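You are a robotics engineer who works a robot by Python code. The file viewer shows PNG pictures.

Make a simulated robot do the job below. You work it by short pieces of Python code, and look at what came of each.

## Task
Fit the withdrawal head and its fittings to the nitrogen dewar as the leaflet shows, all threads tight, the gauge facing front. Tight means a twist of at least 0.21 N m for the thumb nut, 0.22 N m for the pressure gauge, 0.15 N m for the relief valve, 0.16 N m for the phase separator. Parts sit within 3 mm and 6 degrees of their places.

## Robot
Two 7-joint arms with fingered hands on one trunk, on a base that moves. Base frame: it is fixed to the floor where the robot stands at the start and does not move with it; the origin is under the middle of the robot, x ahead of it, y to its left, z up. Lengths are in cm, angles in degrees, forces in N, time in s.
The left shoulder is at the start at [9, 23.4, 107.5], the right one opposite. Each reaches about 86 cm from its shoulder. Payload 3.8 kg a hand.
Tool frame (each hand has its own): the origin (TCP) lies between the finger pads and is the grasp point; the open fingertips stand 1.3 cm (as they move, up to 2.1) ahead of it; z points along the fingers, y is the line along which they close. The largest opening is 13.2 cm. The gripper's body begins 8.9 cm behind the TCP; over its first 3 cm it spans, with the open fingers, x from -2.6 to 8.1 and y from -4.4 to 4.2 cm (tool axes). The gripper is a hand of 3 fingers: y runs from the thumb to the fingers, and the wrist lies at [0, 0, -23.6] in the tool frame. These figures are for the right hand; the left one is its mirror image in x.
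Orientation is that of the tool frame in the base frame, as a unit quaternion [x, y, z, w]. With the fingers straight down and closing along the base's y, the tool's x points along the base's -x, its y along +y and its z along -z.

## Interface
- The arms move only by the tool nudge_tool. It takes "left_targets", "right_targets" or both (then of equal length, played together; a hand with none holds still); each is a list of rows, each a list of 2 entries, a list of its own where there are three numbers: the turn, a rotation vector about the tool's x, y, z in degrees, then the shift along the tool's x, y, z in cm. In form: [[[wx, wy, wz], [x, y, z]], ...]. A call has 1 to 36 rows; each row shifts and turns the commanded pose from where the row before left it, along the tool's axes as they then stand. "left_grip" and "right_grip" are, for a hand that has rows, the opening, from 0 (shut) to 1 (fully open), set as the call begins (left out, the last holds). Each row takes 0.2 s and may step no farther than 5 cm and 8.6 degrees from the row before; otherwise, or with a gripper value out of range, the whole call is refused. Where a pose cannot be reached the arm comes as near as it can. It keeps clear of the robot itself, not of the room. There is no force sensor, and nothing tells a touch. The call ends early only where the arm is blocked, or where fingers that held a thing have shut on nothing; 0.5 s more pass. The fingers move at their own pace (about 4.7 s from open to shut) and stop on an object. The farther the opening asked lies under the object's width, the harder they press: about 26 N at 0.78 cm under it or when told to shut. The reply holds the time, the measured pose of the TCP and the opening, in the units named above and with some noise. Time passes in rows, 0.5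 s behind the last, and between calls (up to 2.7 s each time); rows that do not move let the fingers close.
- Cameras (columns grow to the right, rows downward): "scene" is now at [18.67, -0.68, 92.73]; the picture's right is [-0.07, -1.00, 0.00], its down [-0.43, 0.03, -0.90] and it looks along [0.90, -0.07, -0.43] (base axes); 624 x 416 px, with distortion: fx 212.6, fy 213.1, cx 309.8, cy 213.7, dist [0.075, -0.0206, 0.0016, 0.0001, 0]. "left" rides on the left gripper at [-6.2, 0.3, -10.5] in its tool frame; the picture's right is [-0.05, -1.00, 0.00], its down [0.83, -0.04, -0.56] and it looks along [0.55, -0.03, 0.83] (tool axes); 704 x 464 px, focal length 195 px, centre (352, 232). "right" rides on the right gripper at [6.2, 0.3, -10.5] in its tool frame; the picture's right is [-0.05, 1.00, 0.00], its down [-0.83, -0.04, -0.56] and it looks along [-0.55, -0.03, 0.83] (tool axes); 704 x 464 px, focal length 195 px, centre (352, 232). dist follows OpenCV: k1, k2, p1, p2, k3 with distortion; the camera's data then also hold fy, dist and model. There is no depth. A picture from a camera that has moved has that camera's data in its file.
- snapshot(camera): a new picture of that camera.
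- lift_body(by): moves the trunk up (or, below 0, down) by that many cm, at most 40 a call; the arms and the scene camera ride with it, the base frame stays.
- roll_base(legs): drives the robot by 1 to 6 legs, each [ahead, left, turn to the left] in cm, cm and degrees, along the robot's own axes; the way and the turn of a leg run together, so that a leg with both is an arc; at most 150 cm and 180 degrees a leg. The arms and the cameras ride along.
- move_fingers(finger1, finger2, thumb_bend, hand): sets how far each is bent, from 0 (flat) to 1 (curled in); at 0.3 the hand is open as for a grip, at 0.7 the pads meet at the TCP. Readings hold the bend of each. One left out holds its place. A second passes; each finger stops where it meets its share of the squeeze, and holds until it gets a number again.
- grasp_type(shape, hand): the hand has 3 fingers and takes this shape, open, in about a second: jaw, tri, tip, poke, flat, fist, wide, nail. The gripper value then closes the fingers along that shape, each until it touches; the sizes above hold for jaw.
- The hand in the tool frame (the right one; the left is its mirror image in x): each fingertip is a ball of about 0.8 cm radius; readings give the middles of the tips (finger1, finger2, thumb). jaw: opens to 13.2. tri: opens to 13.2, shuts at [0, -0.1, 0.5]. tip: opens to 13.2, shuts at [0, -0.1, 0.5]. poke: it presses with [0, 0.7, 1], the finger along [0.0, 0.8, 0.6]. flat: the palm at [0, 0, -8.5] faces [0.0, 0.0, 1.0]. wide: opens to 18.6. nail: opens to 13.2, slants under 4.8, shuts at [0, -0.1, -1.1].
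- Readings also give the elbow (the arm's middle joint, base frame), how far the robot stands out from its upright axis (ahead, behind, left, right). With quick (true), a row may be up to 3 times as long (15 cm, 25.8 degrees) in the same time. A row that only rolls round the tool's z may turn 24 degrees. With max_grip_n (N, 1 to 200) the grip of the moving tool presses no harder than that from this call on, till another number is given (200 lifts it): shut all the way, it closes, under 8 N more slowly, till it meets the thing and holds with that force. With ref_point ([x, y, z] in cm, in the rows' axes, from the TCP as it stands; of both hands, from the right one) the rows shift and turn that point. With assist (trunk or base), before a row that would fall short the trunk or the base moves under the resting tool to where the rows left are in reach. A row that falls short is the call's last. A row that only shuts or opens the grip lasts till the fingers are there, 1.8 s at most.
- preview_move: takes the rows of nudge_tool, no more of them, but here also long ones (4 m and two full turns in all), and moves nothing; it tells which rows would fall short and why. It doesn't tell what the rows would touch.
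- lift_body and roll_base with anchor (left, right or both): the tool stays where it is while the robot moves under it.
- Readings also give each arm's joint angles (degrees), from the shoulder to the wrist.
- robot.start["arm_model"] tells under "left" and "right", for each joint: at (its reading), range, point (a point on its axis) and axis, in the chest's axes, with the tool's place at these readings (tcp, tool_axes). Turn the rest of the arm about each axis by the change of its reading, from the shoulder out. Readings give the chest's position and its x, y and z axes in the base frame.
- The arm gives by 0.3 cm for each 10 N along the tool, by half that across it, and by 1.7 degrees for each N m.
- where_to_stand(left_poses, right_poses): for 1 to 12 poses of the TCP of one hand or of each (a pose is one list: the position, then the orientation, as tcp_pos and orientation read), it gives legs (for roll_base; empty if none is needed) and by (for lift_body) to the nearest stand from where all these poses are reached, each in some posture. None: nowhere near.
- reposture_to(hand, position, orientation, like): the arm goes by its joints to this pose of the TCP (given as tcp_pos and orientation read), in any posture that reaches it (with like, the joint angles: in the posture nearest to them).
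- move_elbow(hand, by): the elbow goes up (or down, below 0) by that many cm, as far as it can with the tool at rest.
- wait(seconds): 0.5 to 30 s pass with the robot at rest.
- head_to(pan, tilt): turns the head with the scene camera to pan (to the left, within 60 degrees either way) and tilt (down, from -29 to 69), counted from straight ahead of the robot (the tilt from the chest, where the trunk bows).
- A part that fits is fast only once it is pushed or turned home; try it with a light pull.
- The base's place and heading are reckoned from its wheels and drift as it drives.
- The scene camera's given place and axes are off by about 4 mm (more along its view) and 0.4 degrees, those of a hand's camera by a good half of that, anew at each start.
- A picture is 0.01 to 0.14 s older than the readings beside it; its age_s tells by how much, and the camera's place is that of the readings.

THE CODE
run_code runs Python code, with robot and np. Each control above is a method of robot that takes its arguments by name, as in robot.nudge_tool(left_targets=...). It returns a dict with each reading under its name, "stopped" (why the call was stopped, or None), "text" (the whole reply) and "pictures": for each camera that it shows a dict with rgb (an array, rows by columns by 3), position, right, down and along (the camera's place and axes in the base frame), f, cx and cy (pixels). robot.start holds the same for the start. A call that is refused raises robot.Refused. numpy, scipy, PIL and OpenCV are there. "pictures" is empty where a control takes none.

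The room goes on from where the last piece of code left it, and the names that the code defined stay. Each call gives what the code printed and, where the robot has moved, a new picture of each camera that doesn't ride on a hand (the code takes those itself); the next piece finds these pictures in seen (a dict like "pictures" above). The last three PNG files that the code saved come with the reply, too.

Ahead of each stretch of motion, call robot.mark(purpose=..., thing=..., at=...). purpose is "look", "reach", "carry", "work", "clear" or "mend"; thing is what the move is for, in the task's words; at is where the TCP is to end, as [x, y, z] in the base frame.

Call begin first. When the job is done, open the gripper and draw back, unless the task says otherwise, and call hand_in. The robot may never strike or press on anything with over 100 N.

Request:
begin()

```text
The code runs in /workdir/runs/start0.
t: 0.0
left_tcp_pos: [49.77, 9.95, 102.64]
left_orientation: [0.0, 1.0, 0.0, 0.0]
left_gripper_width: 13.2
left_shape: jaw
left_bend: [0.3, 0.3, 0.3]
left_fingertips: [[-1.2, 7.4, 0.48], [1.15, 7.37, 0.54], [0.0, -7.59, 0.33]]
left_joint angles: [117.8, 51.2, -50.9, 93.3, -79.7, 115.2, -17.6]
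left_elbow: [38.66, 34.74, 113.01]
right_tcp_pos: [37.7, -22.5, 102.73]
right_orientation: [0.0, 1.0, 0.0, 0.0]
right_gripper_width: 13.19
right_shape: jaw
right_bend: [0.3, 0.3, 0.3]
right_fingertips: [[1.16, 7.41, 0.5], [-1.16, 7.43, 0.39], [-0.02, -7.49, 0.41]]
right_joint angles: [110.7, 82.6, -43.5, 123.8, -61.3, 110.1, 165.1]
right_elbow: [28.12, -48.49, 114.76]
trunk travel left (down, up): [-36.8, 11.3]
robot x, y, heading: [0.33, -0.12, -0.1]
stands out: [58.4, 28.0, 41.8, 55.4]
chest position: [4.38, 0.02, 106.79]
chest axes: [[0.8875, 0.0, -0.4607], [0.0, 1.0, 0.0], [0.4607, 0.0, 0.8875]]
head pan, tilt: [-4.2, 25.3]
at 0 s; pictures: scene
```

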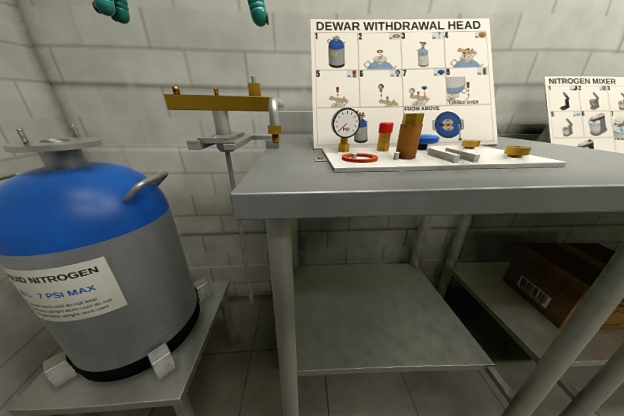

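```python
from PIL import Image
import cv2, json
print(robot.start.keys())
def save(p,name,scale=1,crop=None):
    im=Image.fromarray(np.asarray(p['rgb']).astype('uint8'))
    if crop: im=im.crop(crop)
    if scale!=1: im=im.resize((int(im.width*scale),int(im.height*scale)),Image.LANCZOS)
    im.save(name)
S=robot.snapshot(camera='scene'); L=robot.snapshot(camera='left'); R=robot.snapshot(camera='right')
print(S['text'])
print({k:v for k,v in S['pictures']['scene'].items() if k!='rgb'})
print({k:v for k,v in L['pictures']['left'].items() if k!='rgb'})
save(S['pictures']['scene'],'a.png',5,(300,10,570,180))
save(L['pictures']['left'],'b.png',2)
save(R['pictures']['right'],'c.png',2)
print(robot.start['arm_model'])
```

```text
dict_keys(['stopped', 'text', 't', 'left_tcp_pos', 'left_orientation', 'left_gripper_width', 'left_shape', 'left_bend', 'left_fingertips', 'left_joint angles', 'left_elbow', 'right_tcp_pos', 'right_orientation', 'right_gripper_width', 'right_shape', 'right_bend', 'right_fingertips', 'right_joint angles', 'right_elbow', 'trunk travel left (down, up)', 'robot x, y, heading', 'stands out', 'chest position', 'chest axes', 'head pan, tilt', 'pictures', 'arm_model'])
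taken
{'position': array([18.67, -0.68, 92.73]), 'right': array([-0.0734, -0.9973,  0.    ]), 'down': array([-0.4269,  0.0314, -0.9038]), 'along': array([ 0.9013, -0.0663, -0.428 ]), 'f': 212.6, 'cx': 309.8, 'cy': 213.7, 'fy': 213.1, 'dist': array([ 0.075 , -0.0206,  0.0016,  0.0001,  0.    ]), 'model': 'radial', 'age_s': 0.033}
{'position': array([ 55.91,  10.19, 113.15]), 'right': array([ 5.130e-02, -9.986e-01, -2.000e-04]), 'down': array([-0.8313, -0.0428,  0.5542]), 'along': array([-0.5536, -0.0283, -0.8324]), 'f': 195.3, 'cx': 352.0, 'cy': 232.0, 'age_s': 0.019}
{'left': {'at': [117.81, 51.2, -50.95, 93.32, -79.7, 115.16, -17.64], 'range': [[-66.0, 170.0], [-23.0, 147.0], [-147.0, 147.0], [2.0, 144.0], [-164.0, 164.0], [-115.0, 115.0], [-172.0, 172.0]], 'point': [[2.0, 17.39, 0.0], [3.8, 23.41, 2.86], [10.9, 27.47, 8.03], [27.71, 34.47, 21.69], [30.34, 27.35, 28.15], [31.31, 9.89, 38.35], [33.84, 9.89, 33.47]], 'axis': [[0.0, -0.9553, -0.2955], [-0.4666, -0.2614, 0.845], [-0.7332, -0.4201, -0.5348], [0.674, -0.3445, -0.6534], [-0.0476, 0.8625, -0.5038], [0.8458, 0.3031, 0.4389], [-0.4607, 0.0001, 0.8876]], 'slides': [False, False, False, False, False, False, False], 'tcp': [42.19, 9.89, 17.37], 'tool_axes': [[-0.8876, -0.0001, -0.4607], [0.0, 1.0, -0.0001], [0.4607, -0.0001, -0.8876]]}, 'right': {'at': [110.71, 82.55, -43.47, 123.78, -61.29, 110.07, 165.12], 'range': [[-66.0, 170.0], [-23.0, 147.0], [-147.0, 147.0], [2.0, 144.0], [-164.0, 164.0], [-115.0, 115.0], [-172.0, 172.0]], 'point': [[2.0, -17.39, 0.0], [3.91, -23.48, 2.64], [7.68, -31.45, 6.6], [17.45, -48.47, 18.13], [19.48, -40.97, 24.38], [20.62, -22.61, 32.81], [23.15, -22.6, 27.93]], 'axis': [[0.0, -0.9553, 0.2955], [0.3536, -0.2764, -0.8936], [0.3899, -0.8248, 0.4095], [-0.8603, -0.1678, 0.4814], [0.0561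, 0.9074, 0.4165], [-0.8577, 0.2574, -0.4451], [0.4608, 0.0008, -0.8875]], 'slides': [False, False, False, False, False, False, False], 'tcp': [31.51, -22.59, 11.83], 'tool_axes': [[-0.8875, 0.0007, -0.4608], [0.0002, 1.0, 0.001], [0.4608, 0.0008, -0.8875]]}}
at 0 s; pictures: a.png, b.png, c.png
```

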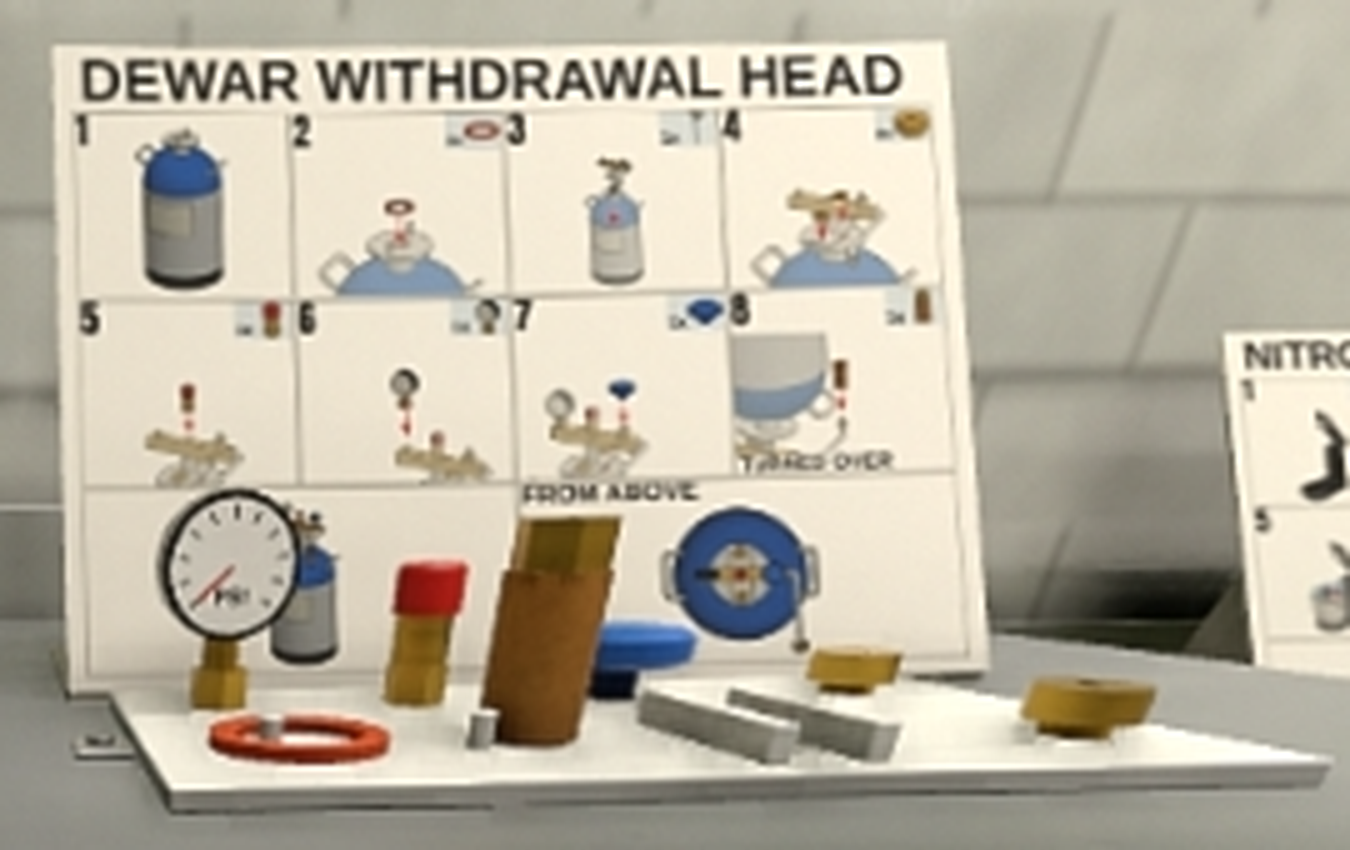

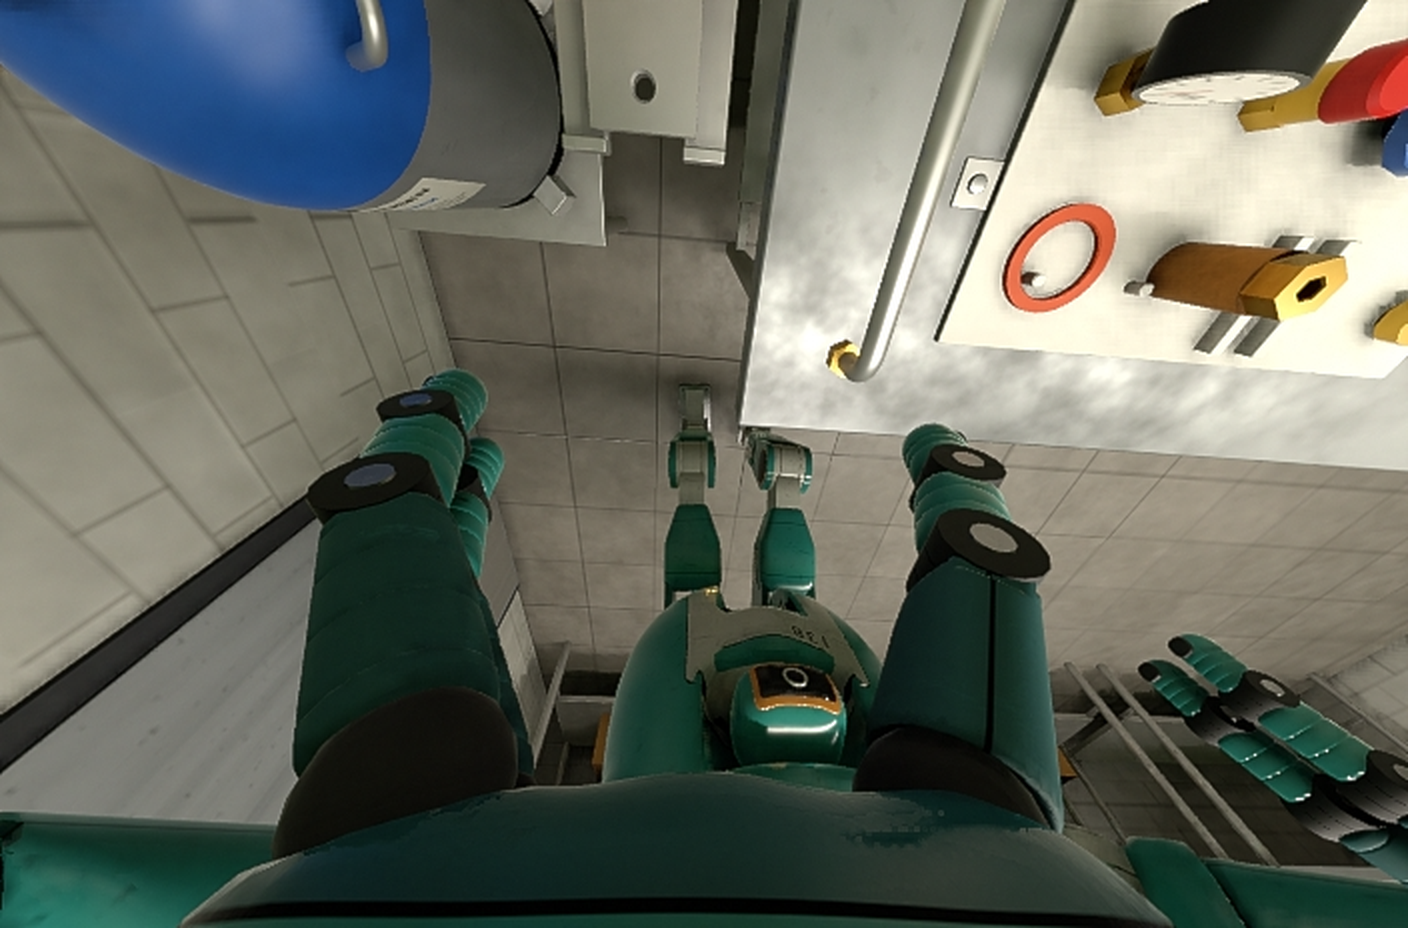

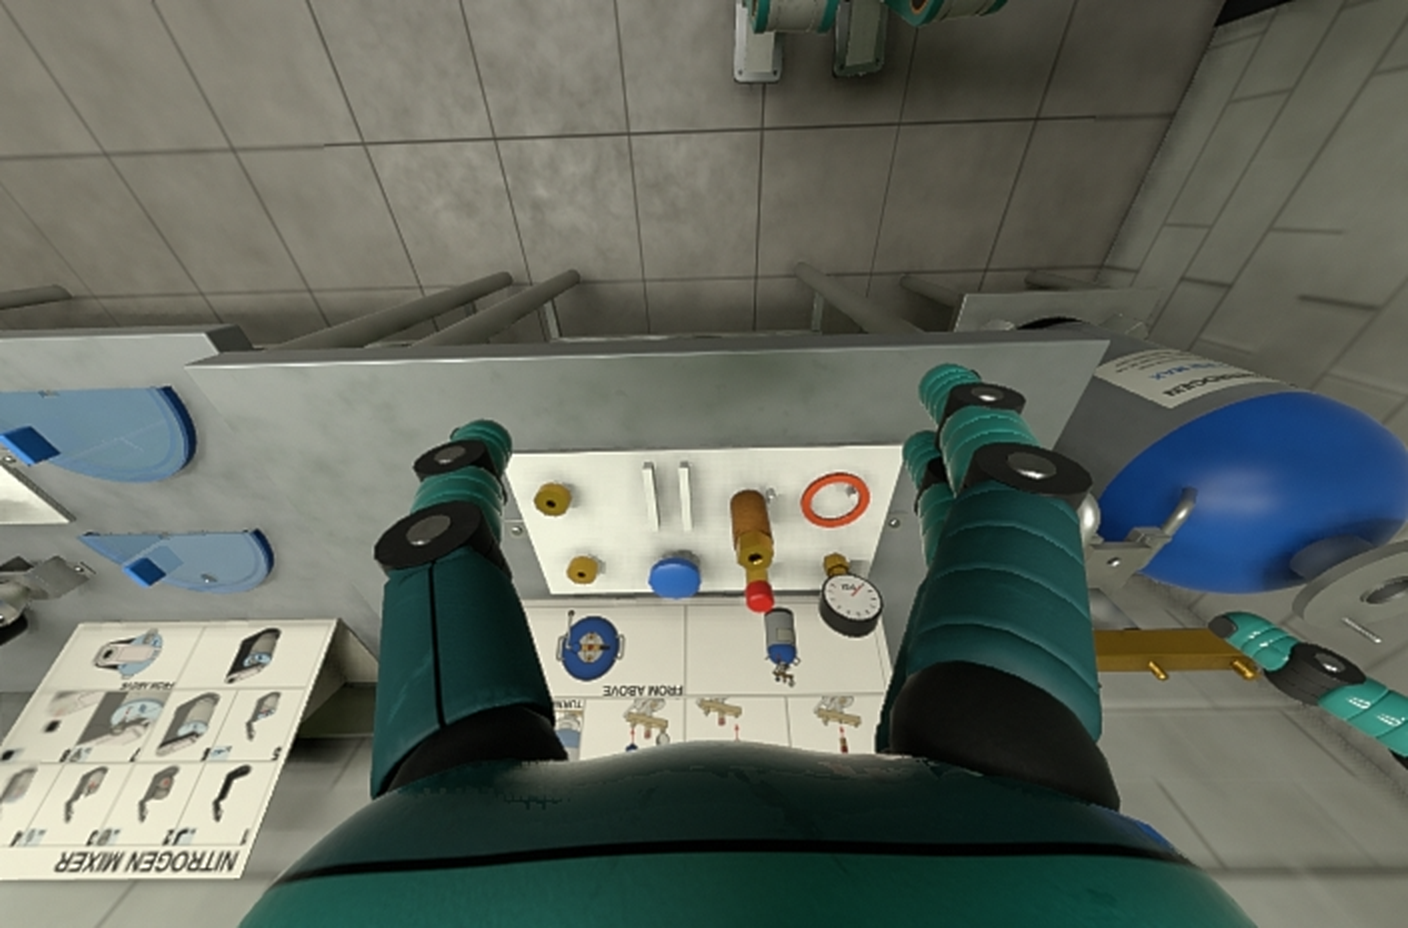

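```python
def snap(cam,n=4):
    ps=[robot.snapshot(camera=cam)['pictures'][cam] for _ in range(n)]
    p=dict(ps[-1]); p['rgb']=np.mean([np.asarray(q['rgb'],float) for q in ps],0)
    for k in ['position','right','down','along']: p[k]=np.mean([q[k] for q in ps],0)
    return p
S0=snap('scene',8); L0=snap('left',6); R0=snap('right',6)
save(S0,'a.png',8,(305,25,495,115))
save(S0,'b.png',5,(0,60,300,230))
save(R0,'c.png',6,(240,205,470,385))
```

```text
at 0 s; pictures: a.png, b.png, c.png
```

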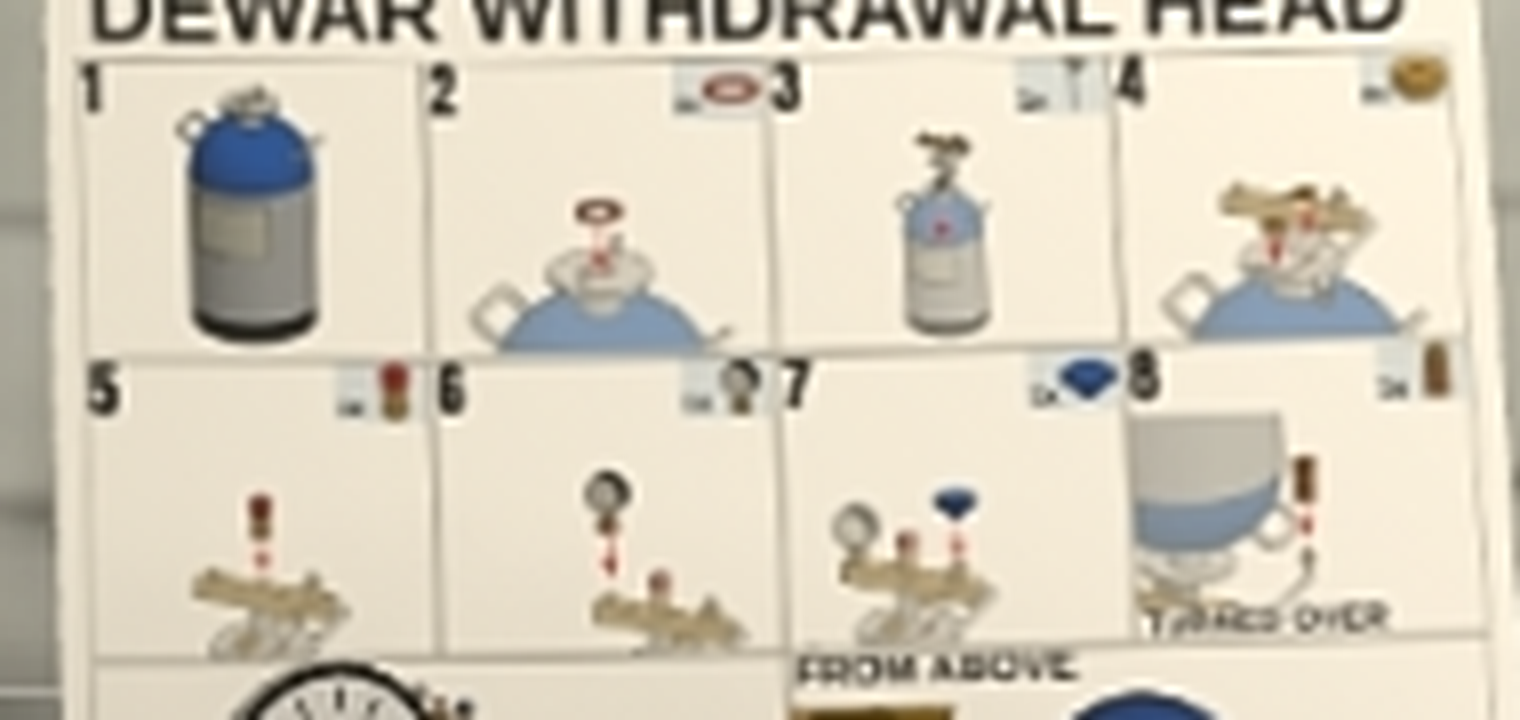

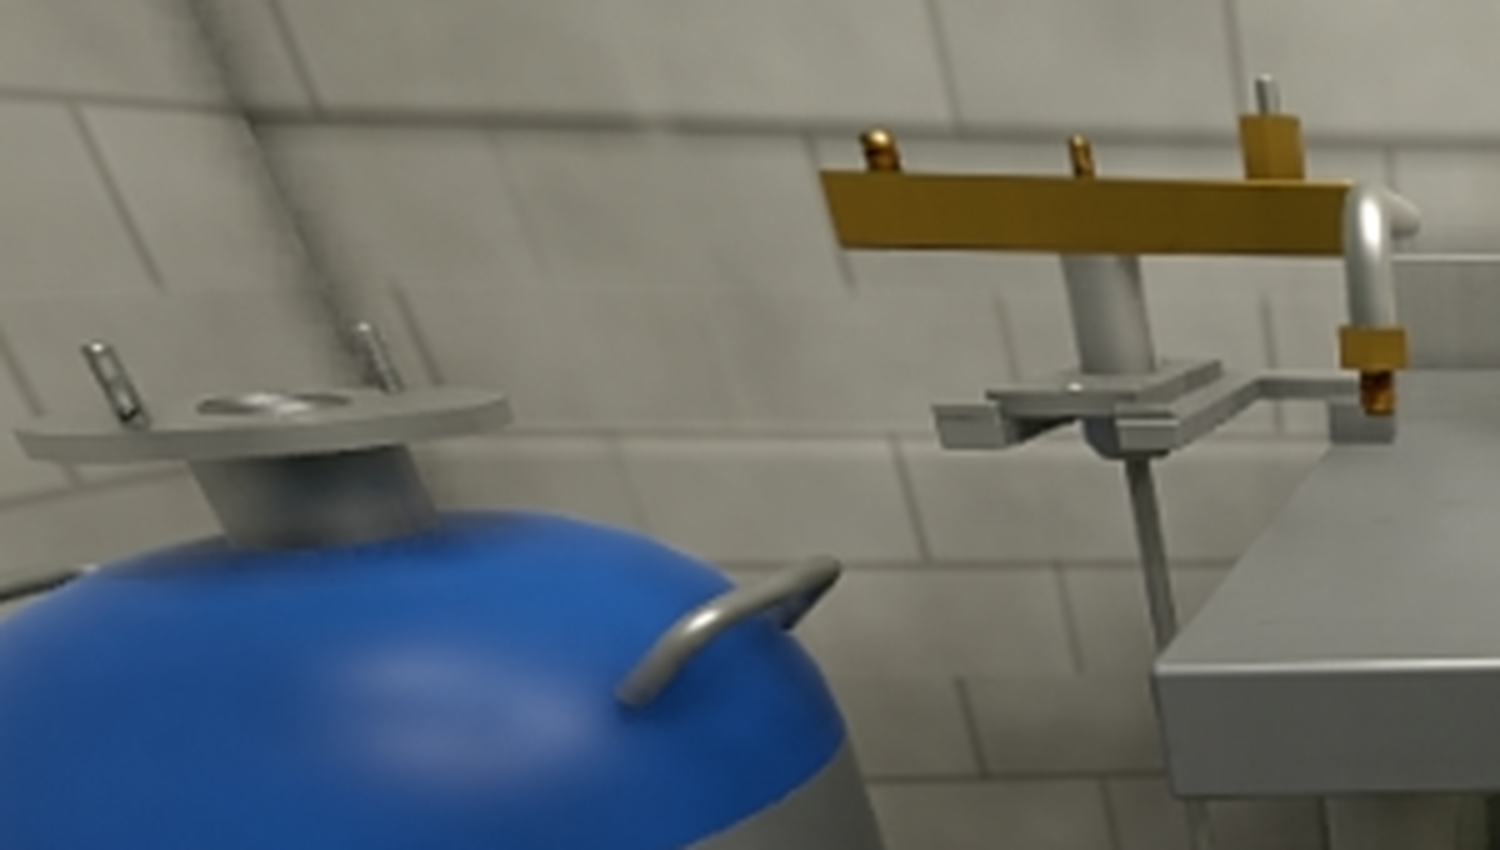

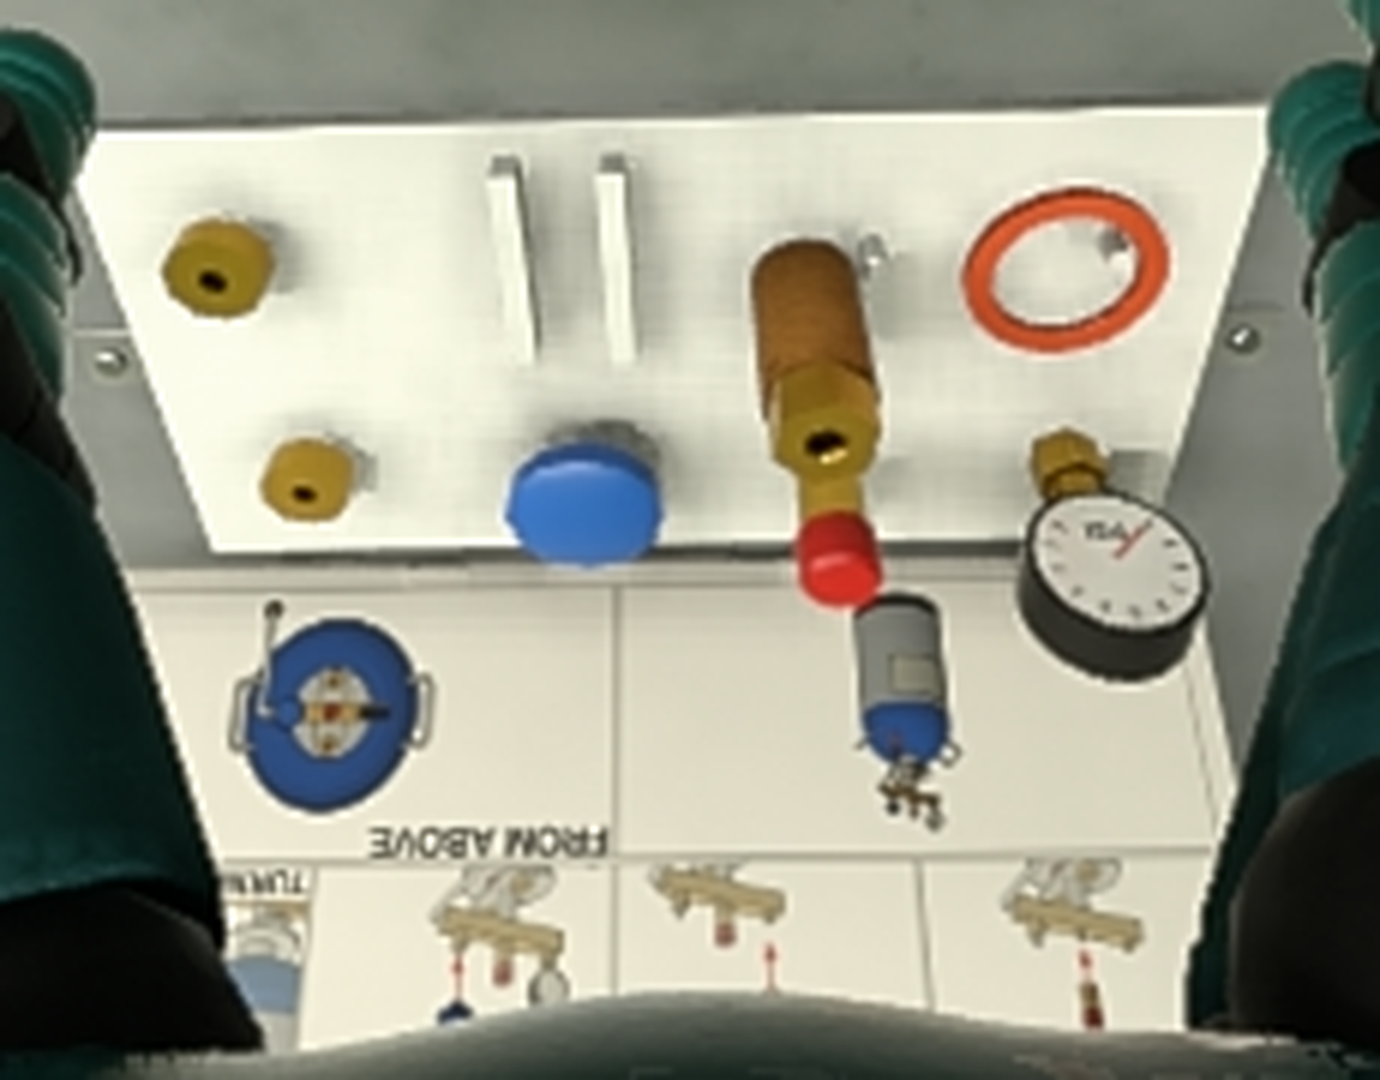

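```python
from scipy.spatial.transform import Rotation as Rot
from scipy.optimize import least_squares
from PIL import ImageDraw
np.set_printoptions(precision=2,suppress=True,linewidth=160)
def Kof(p): return np.array([[p['f'],0,p['cx']],[0,p.get('fy',p['f']),p['cy']],[0,0,1.]])
def Dof(p): return np.array(p.get('dist',np.zeros(5)),float)
def Mof(p): return np.array([p['right'],p['down'],p['along']]).T
def ray(p,uv):
    x=cv2.undistortPointsIter(np.array([[uv]],float),Kof(p),Dof(p),None,None,(3,100,1e-9))[0,0] if hasattr(cv2,'undistortPointsIter') else cv2.undistortPoints(np.array([[uv]],float),Kof(p),Dof(p))[0,0]
    d=Mof(p)@np.array([x[0],x[1],1]); return np.array(p['position'],float),d/np.linalg.norm(d)
def proj(p,P):
    P=np.atleast_2d(np.array(P,float)); c=(P-p['position'])@Mof(p)
    uv,_=cv2.projectPoints(c,np.zeros(3),np.zeros(3),Kof(p),Dof(p)); return uv[:,0]
def onz(p,uv,z):
    o,d=ray(p,uv); return o+d*(z-o[2])/d[2]
def onx(p,uv,x):
    o,d=ray(p,uv); return o+d*(x-o[0])/d[0]
def tri(*obs):
    A=np.zeros((3,3));b=np.zeros(3)
    for p,uv in obs:
        o,d=ray(p,uv);M=np.eye(3)-np.outer(d,d);A+=M;b+=M@o
    X=np.linalg.solve(A,b)
    return X,np.array([proj(p,X)[0]-uv for p,uv in obs]).ravel()
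def zoom(p,name,crop,scale,pts=None,lines=None,grid=10,gamma=1):
    a=np.clip(np.asarray(p['rgb'],float),0,255); a=255*(a/255)**gamma
    x0,y0,x1,y1=[int(v) for v in crop]
    im=Image.fromarray(a.astype('uint8')).crop((x0,y0,x1,y1)).resize((int((x1-x0)*scale),int((y1-y0)*scale)),Image.BICUBIC)
    d=ImageDraw.Draw(im)
    f=lambda u,v:((u+0.5-x0)*scale,(v+0.5-y0)*scale)
    if grid:
        for u in range(-(-x0//grid)*grid,x1,grid):
            X=f(u,0)[0]; d.line([(X,0),(X,8)],fill=(255,255,0)); d.text((X+2,8),str(u),fill=(255,0,255))
            for v in range(-(-y0//grid)*grid,y1,grid):
                Y=f(0,v)[1]; d.rectangle([X-1,Y-1,X,Y],fill=(255,0,255))
        for v in range(-(-y0//grid)*grid,y1,grid):
            Y=f(0,v)[1]; d.line([(0,Y),(8,Y)],fill=(255,255,0)); d.text((10,Y-5),str(v),fill=(255,0,255))
    if pts is not None:
        for uv in proj(p,pts):
            X,Y=f(*uv); d.line([(X-5,Y),(X+5,Y)],fill=(0,255,0)); d.line([(X,Y-5),(X,Y+5)],fill=(0,255,0))
    if lines is not None:
        for l in lines: d.line([f(*uv) for uv in proj(p,l)],fill=(0,255,0))
    im.save(name)
def circ(c,r,n=48,ax=None):
    t=np.linspace(0,2*np.pi,n+1); 
    u,v=(np.array([1.,0,0]),np.array([0,1.,0])) if ax is None else ax
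    return np.array(c)+r*(np.outer(np.cos(t),u)+np.outer(np.sin(t),v))
zoom(L0,'a.png',(400,0,704,220),5)
zoom(S0,'b.png',(315,95,575,180),6)
zoom(R0,'c.png',(245,210,465,330),7)
```

```text
at 0 s; pictures: a.png, b.png, c.png
```

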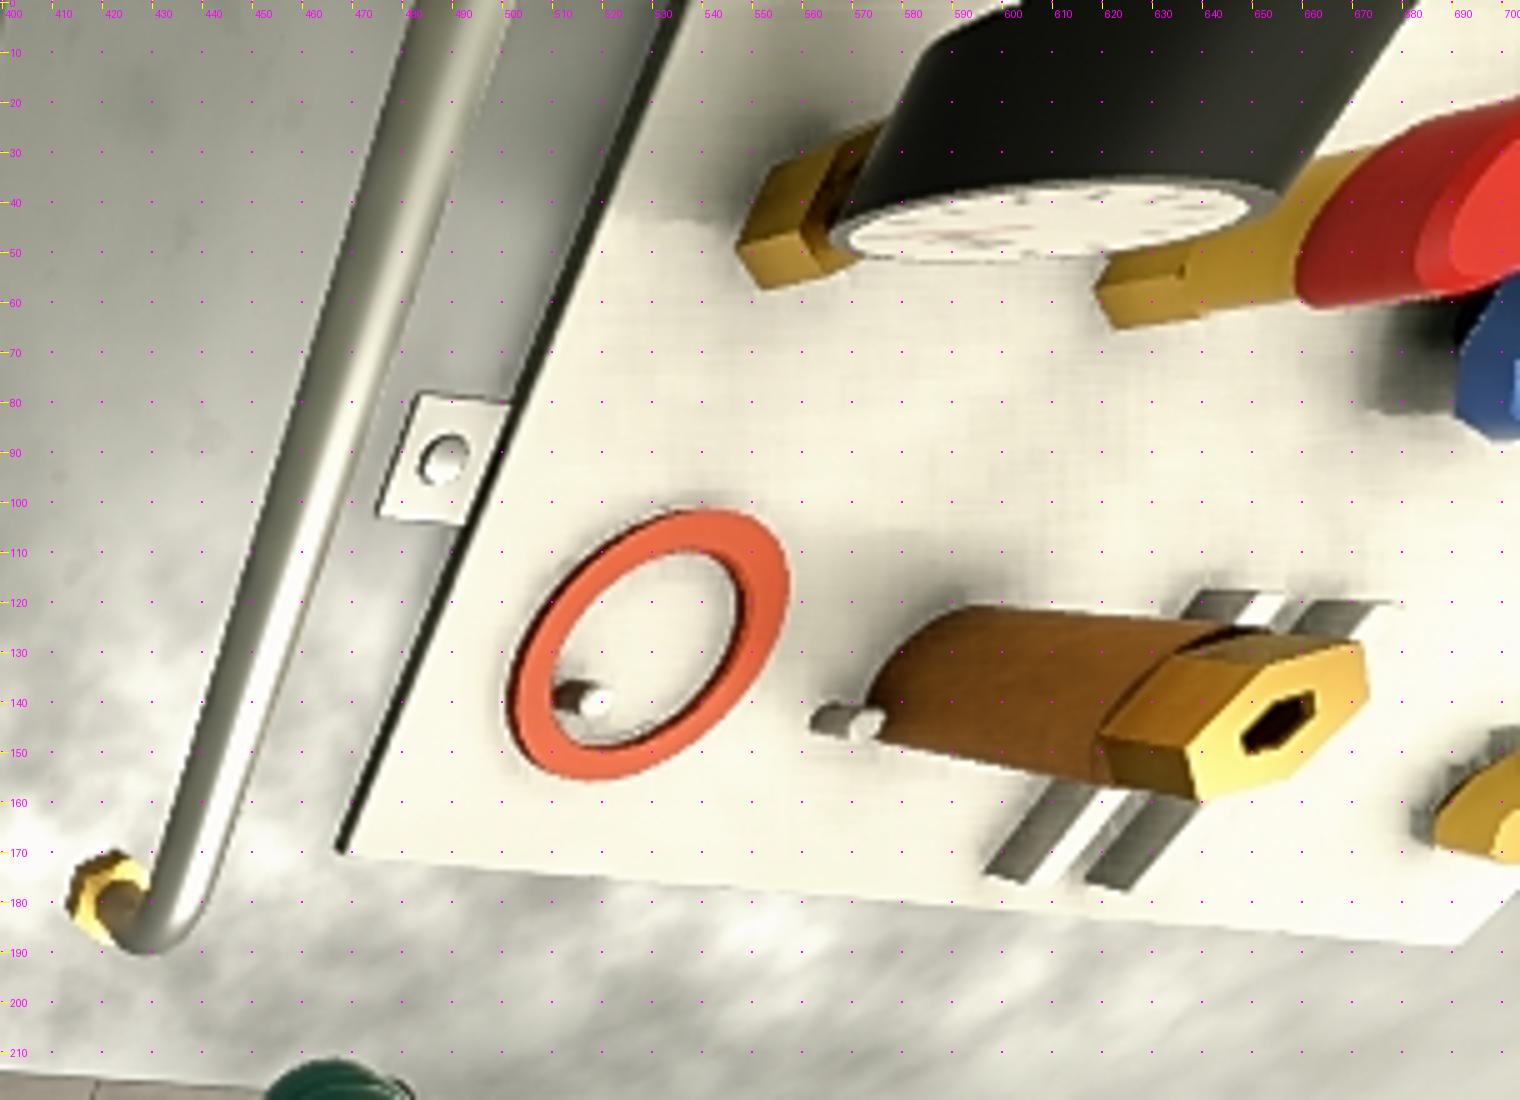

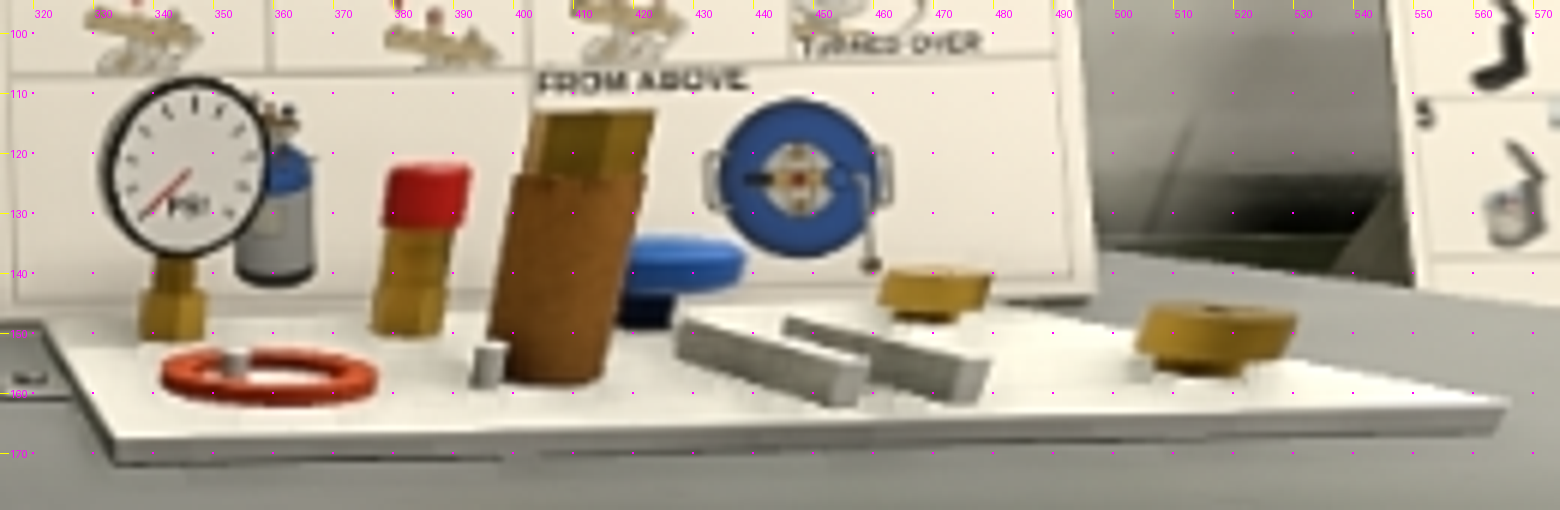

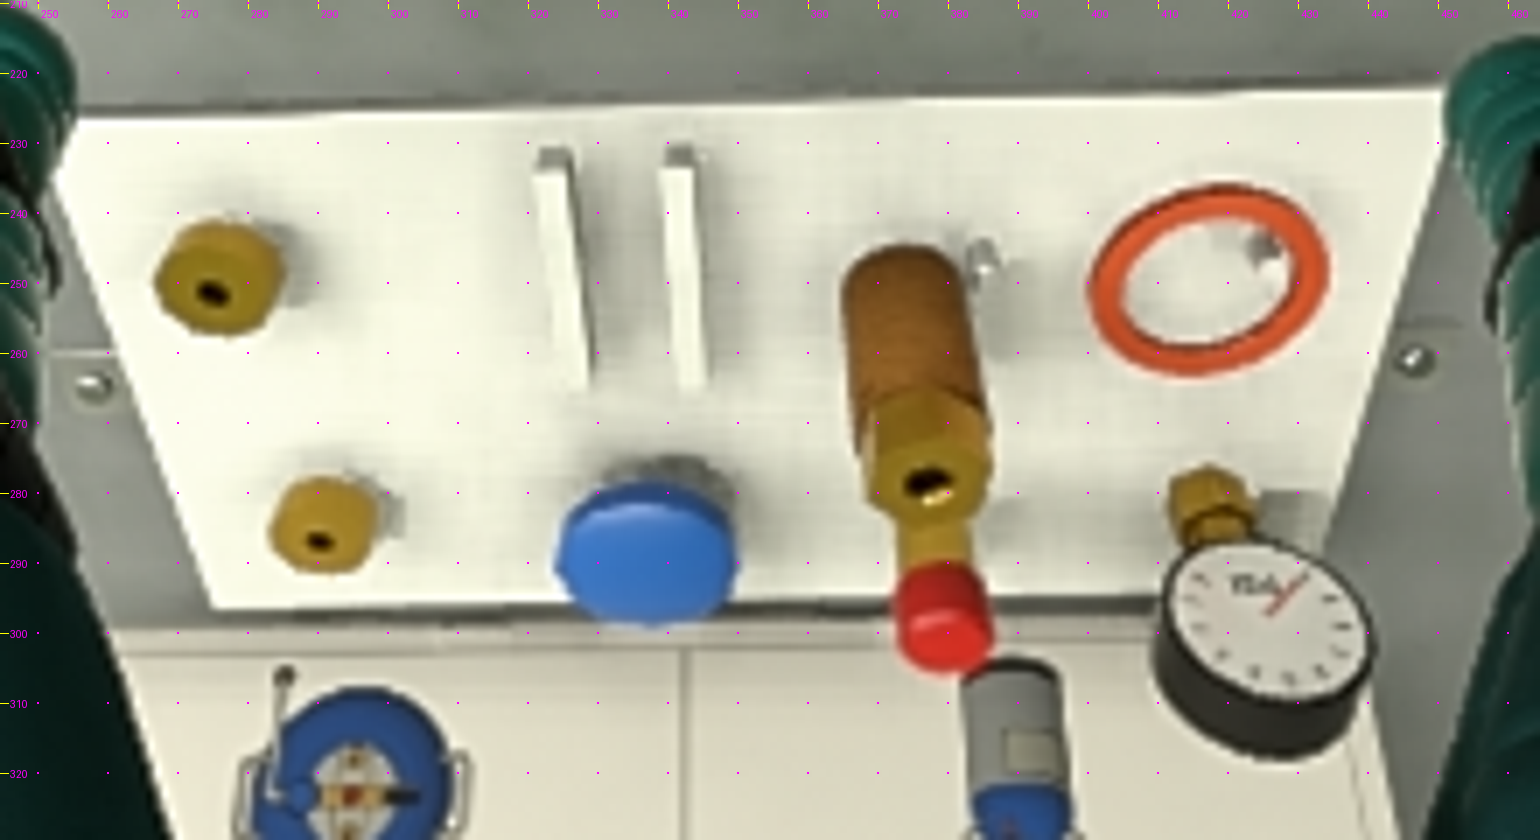

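```python
print('tray FL',tri((S0,(333.5,167.5)),(L0,(468.8,170.2))))
print('tray FR',tri((S0,(565.5,161.7)),(L0,(692,188.7))))
print('sep hole',tri((S0,(413.3,112.8)),(L0,(655.5,144.3)),(R0,(377.3,278.7))))
print('pin1 top',tri((S0,(353.7,152.6)),(L0,(518.3,140)),(R0,(426,247.5))))
print('pin2 top',tri((S0,(396.3,151.8)),(L0,(573,144.3)),(R0,(385.5,248.3))))
print('screw',tri((S0,(319.5,157)),(L0,(489,91.5)),(R0,(446.7,261))))
print('gauge c',tri((S0,(346,122.7)),(L0,(603,44.5)),(R0,(425.3,297.3))))
print('ring c',tri((S0,(359.2,156.2)),(L0,(529,129.5)),(R0,(417,250))))
print('nut1 hole',tri((S0,(517,146)),(R0,(275,251.3))))
print('nut2 hole',tri((S0,(470.8,139.5)),(R0,(290.2,286.8))))
print('relief top',tri((S0,(386.3,122)),(R0,(379.7,300.3))))
print('wheel top',tri((S0,(425,134.5)),(R0,(336.7,290.3))))
print('spout hex top',tri((S0,(274.2,125.5)),(L0,(422,179))))
zoom(L0,'a.png',(220,0,460,230),5)
zoom(R0,'b.png',(520,220,704,380),7)
zoom(S0,'c.png',(150,60,330,320),4)
```

```text
tray FL (array([48.84, -6.39, 85.66]), array([ 0.58, -0.37, -0.78, -0.13]))
tray FR (array([ 48.07, -39.42,  85.91]), array([ 2.12, -1.39, -2.27, -1.08]))
sep hole (array([ 54.12, -19.43,  92.46]), array([ 2.14, -0.74, -1.27, -1.57,  1.12,  0.09]))
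pin1 top (array([ 53.1 , -10.45,  86.8 ]), array([ 1.3 ,  0.55, -0.19, -0.36,  1.2 ,  0.43]))
pin2 top (array([ 52.98, -17.39,  86.82]), array([ 1.98,  0.35, -0.99, -0.4 ,  1.22,  0.81]))
screw (array([57.72, -5.47, 85.4 ]), array([ 0.85,  0.28, -0.67, -0.02,  0.66,  0.34]))
gauge c (array([ 61.06, -10.63,  90.81]), array([ 0.78,  0.33,  0.86, -1.08,  0.94,  0.02]))
ring c (array([ 54.21, -11.7 ,  86.05]), array([ 1.05,  0.34, -0.63, -0.09,  0.76,  0.49]))
nut1 hole (array([ 52.47, -36.33,  87.21]), array([3.16, 0.73, 1.78, 1.5 ]))
nut2 hole (array([ 61.46, -35.8 ,  87.23]), array([1.89, 0.68, 1.32, 1.12]))
relief top (array([ 61.92, -18.6 ,  90.68]), array([1.14, 0.88, 1.23, 0.98]))
wheel top (array([ 61.64, -26.54,  88.34]), array([1.52, 0.84, 1.29, 1.1 ]))
spout hex top (array([48.96,  1.74, 91.1 ]), array([-0.28,  0.09,  0.33,  0.05]))
at 0 s; pictures: a.png, b.png, c.png
```

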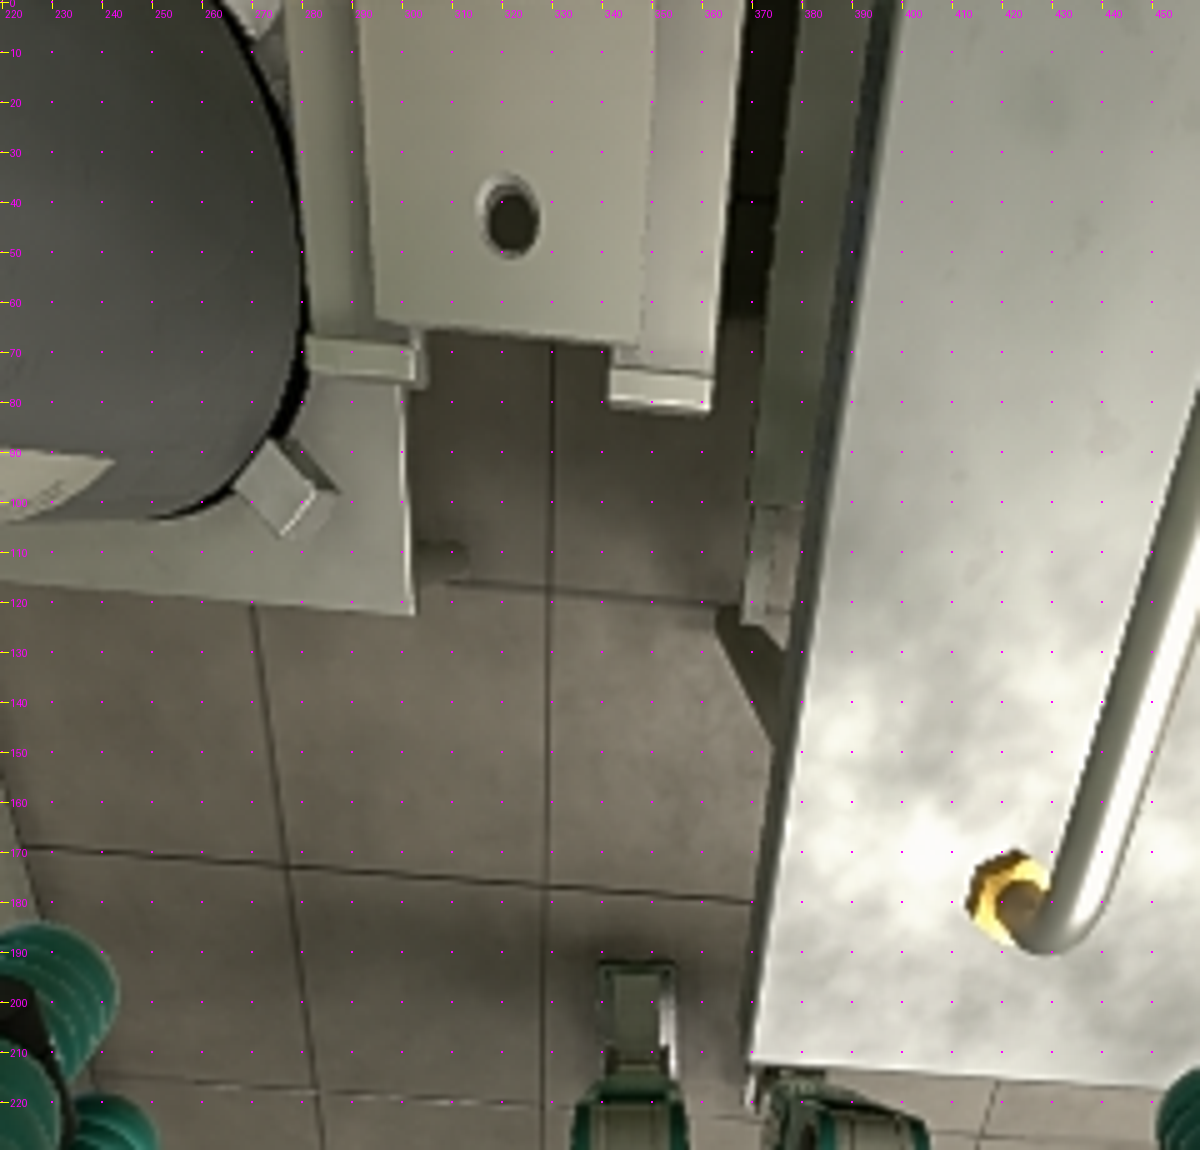

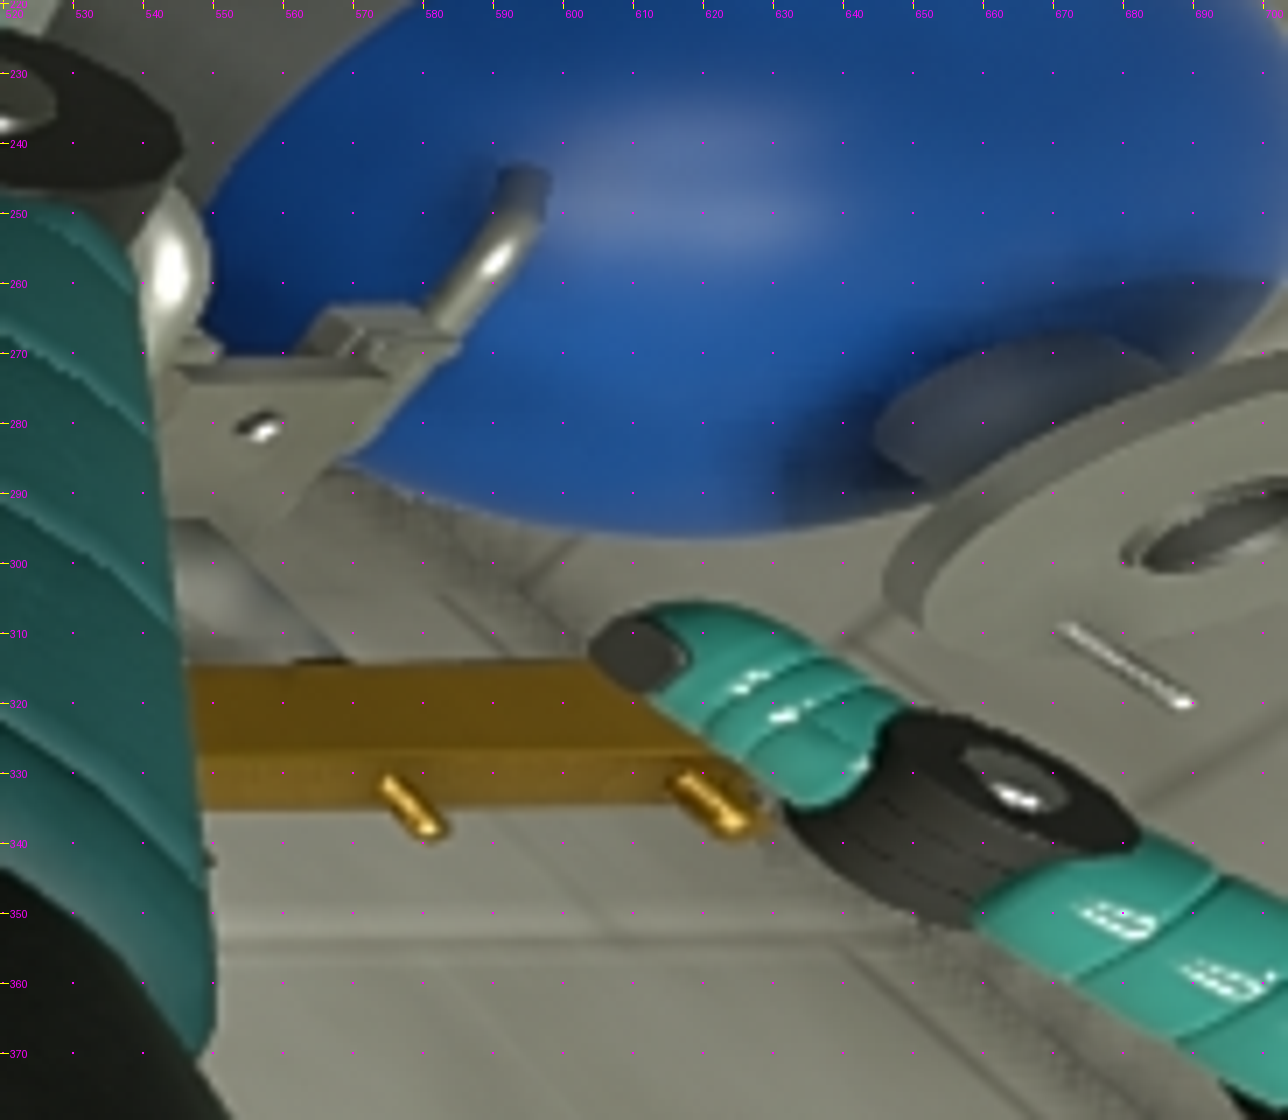

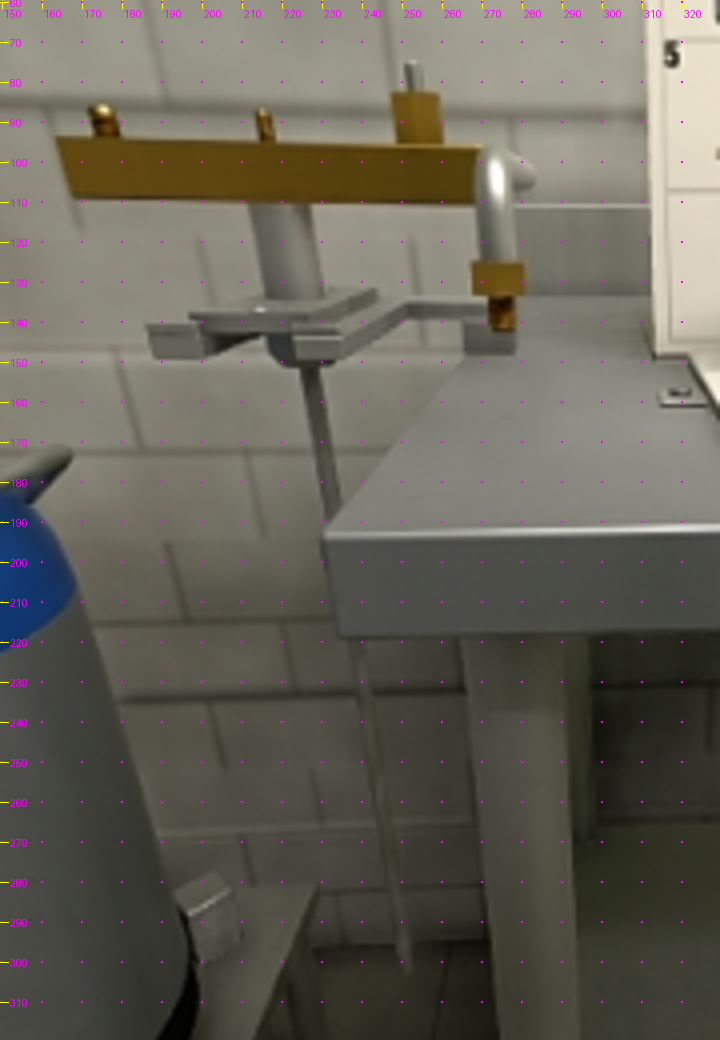

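```python
print('front hole',tri((S0,(214.7,136.7)),(L0,(321.3,42.5)),(R0,(556.7,280.5))))
print('plate FL top',tri((S0,(197.2,137.7)),(L0,(294.7,63.3)),(R0,(575,273.7))))
print('plate FR top',tri((S0,(227.5,138.3)),(L0,(347.7,68.5)),(R0,(549,274.3))))
print('stud mid top',tri((S0,(215.3,87)),(R0,(581.3,338))))
print('stud gauge top',tri((S0,(174.8,86)),(R0,(626,337))))
print('back stud top',tri((S0,(72,124.5)),(R0,(689,320))))
print('back stud base',tri((S0,(78,138)),(R0,(671,308.5))))
print('table corner',tri((S0,(230.5,193)),(L0,(370.3,212))))
print('dip end', onx(S0,(250.7,302),69.5))
print('neck', onz(S0,(54.5,140.3),86.5))
zoom(S0,'a.png',(0,110,180,220),8)
save(S0,'b.png',2.4)
```

```text
front hole (array([60.31, 13.2 , 88.67]), array([-0.55, -0.41,  0.31, -0.26, -0.55, -0.31]))
plate FL top (array([58.78, 15.67, 88.62]), array([-1.31, -0.37,  1.68, -0.9 , -0.16, -0.24]))
plate FR top (array([58.55, 10.72, 88.7 ]), array([-1.49, -1.03,  0.31,  0.41, -1.95, -0.39]))
stud mid top (array([65.16, 12.97, 96.46]), array([-0.23, -0.27, -0.41, -0.19]))
stud gauge top (array([65.18, 19.84, 96.45]), array([-0.57, -0.58, -1.04, -0.39]))
back stud top (array([72.82, 45.35, 89.57]), array([-1.  , -0.65, -1.49, -0.4 ]))
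back stud base (array([72.81, 45.34, 86.88]), array([-0.78, -0.49, -1.09, -0.29]))
table corner (array([41.16,  6.36, 84.81]), array([-0.96,  0.08,  0.57, -0.11]))
dip end [69.5  14.19 38.65]
neck [71.18 48.41 86.5 ]
at 0 s; pictures: a.png, b.png
```

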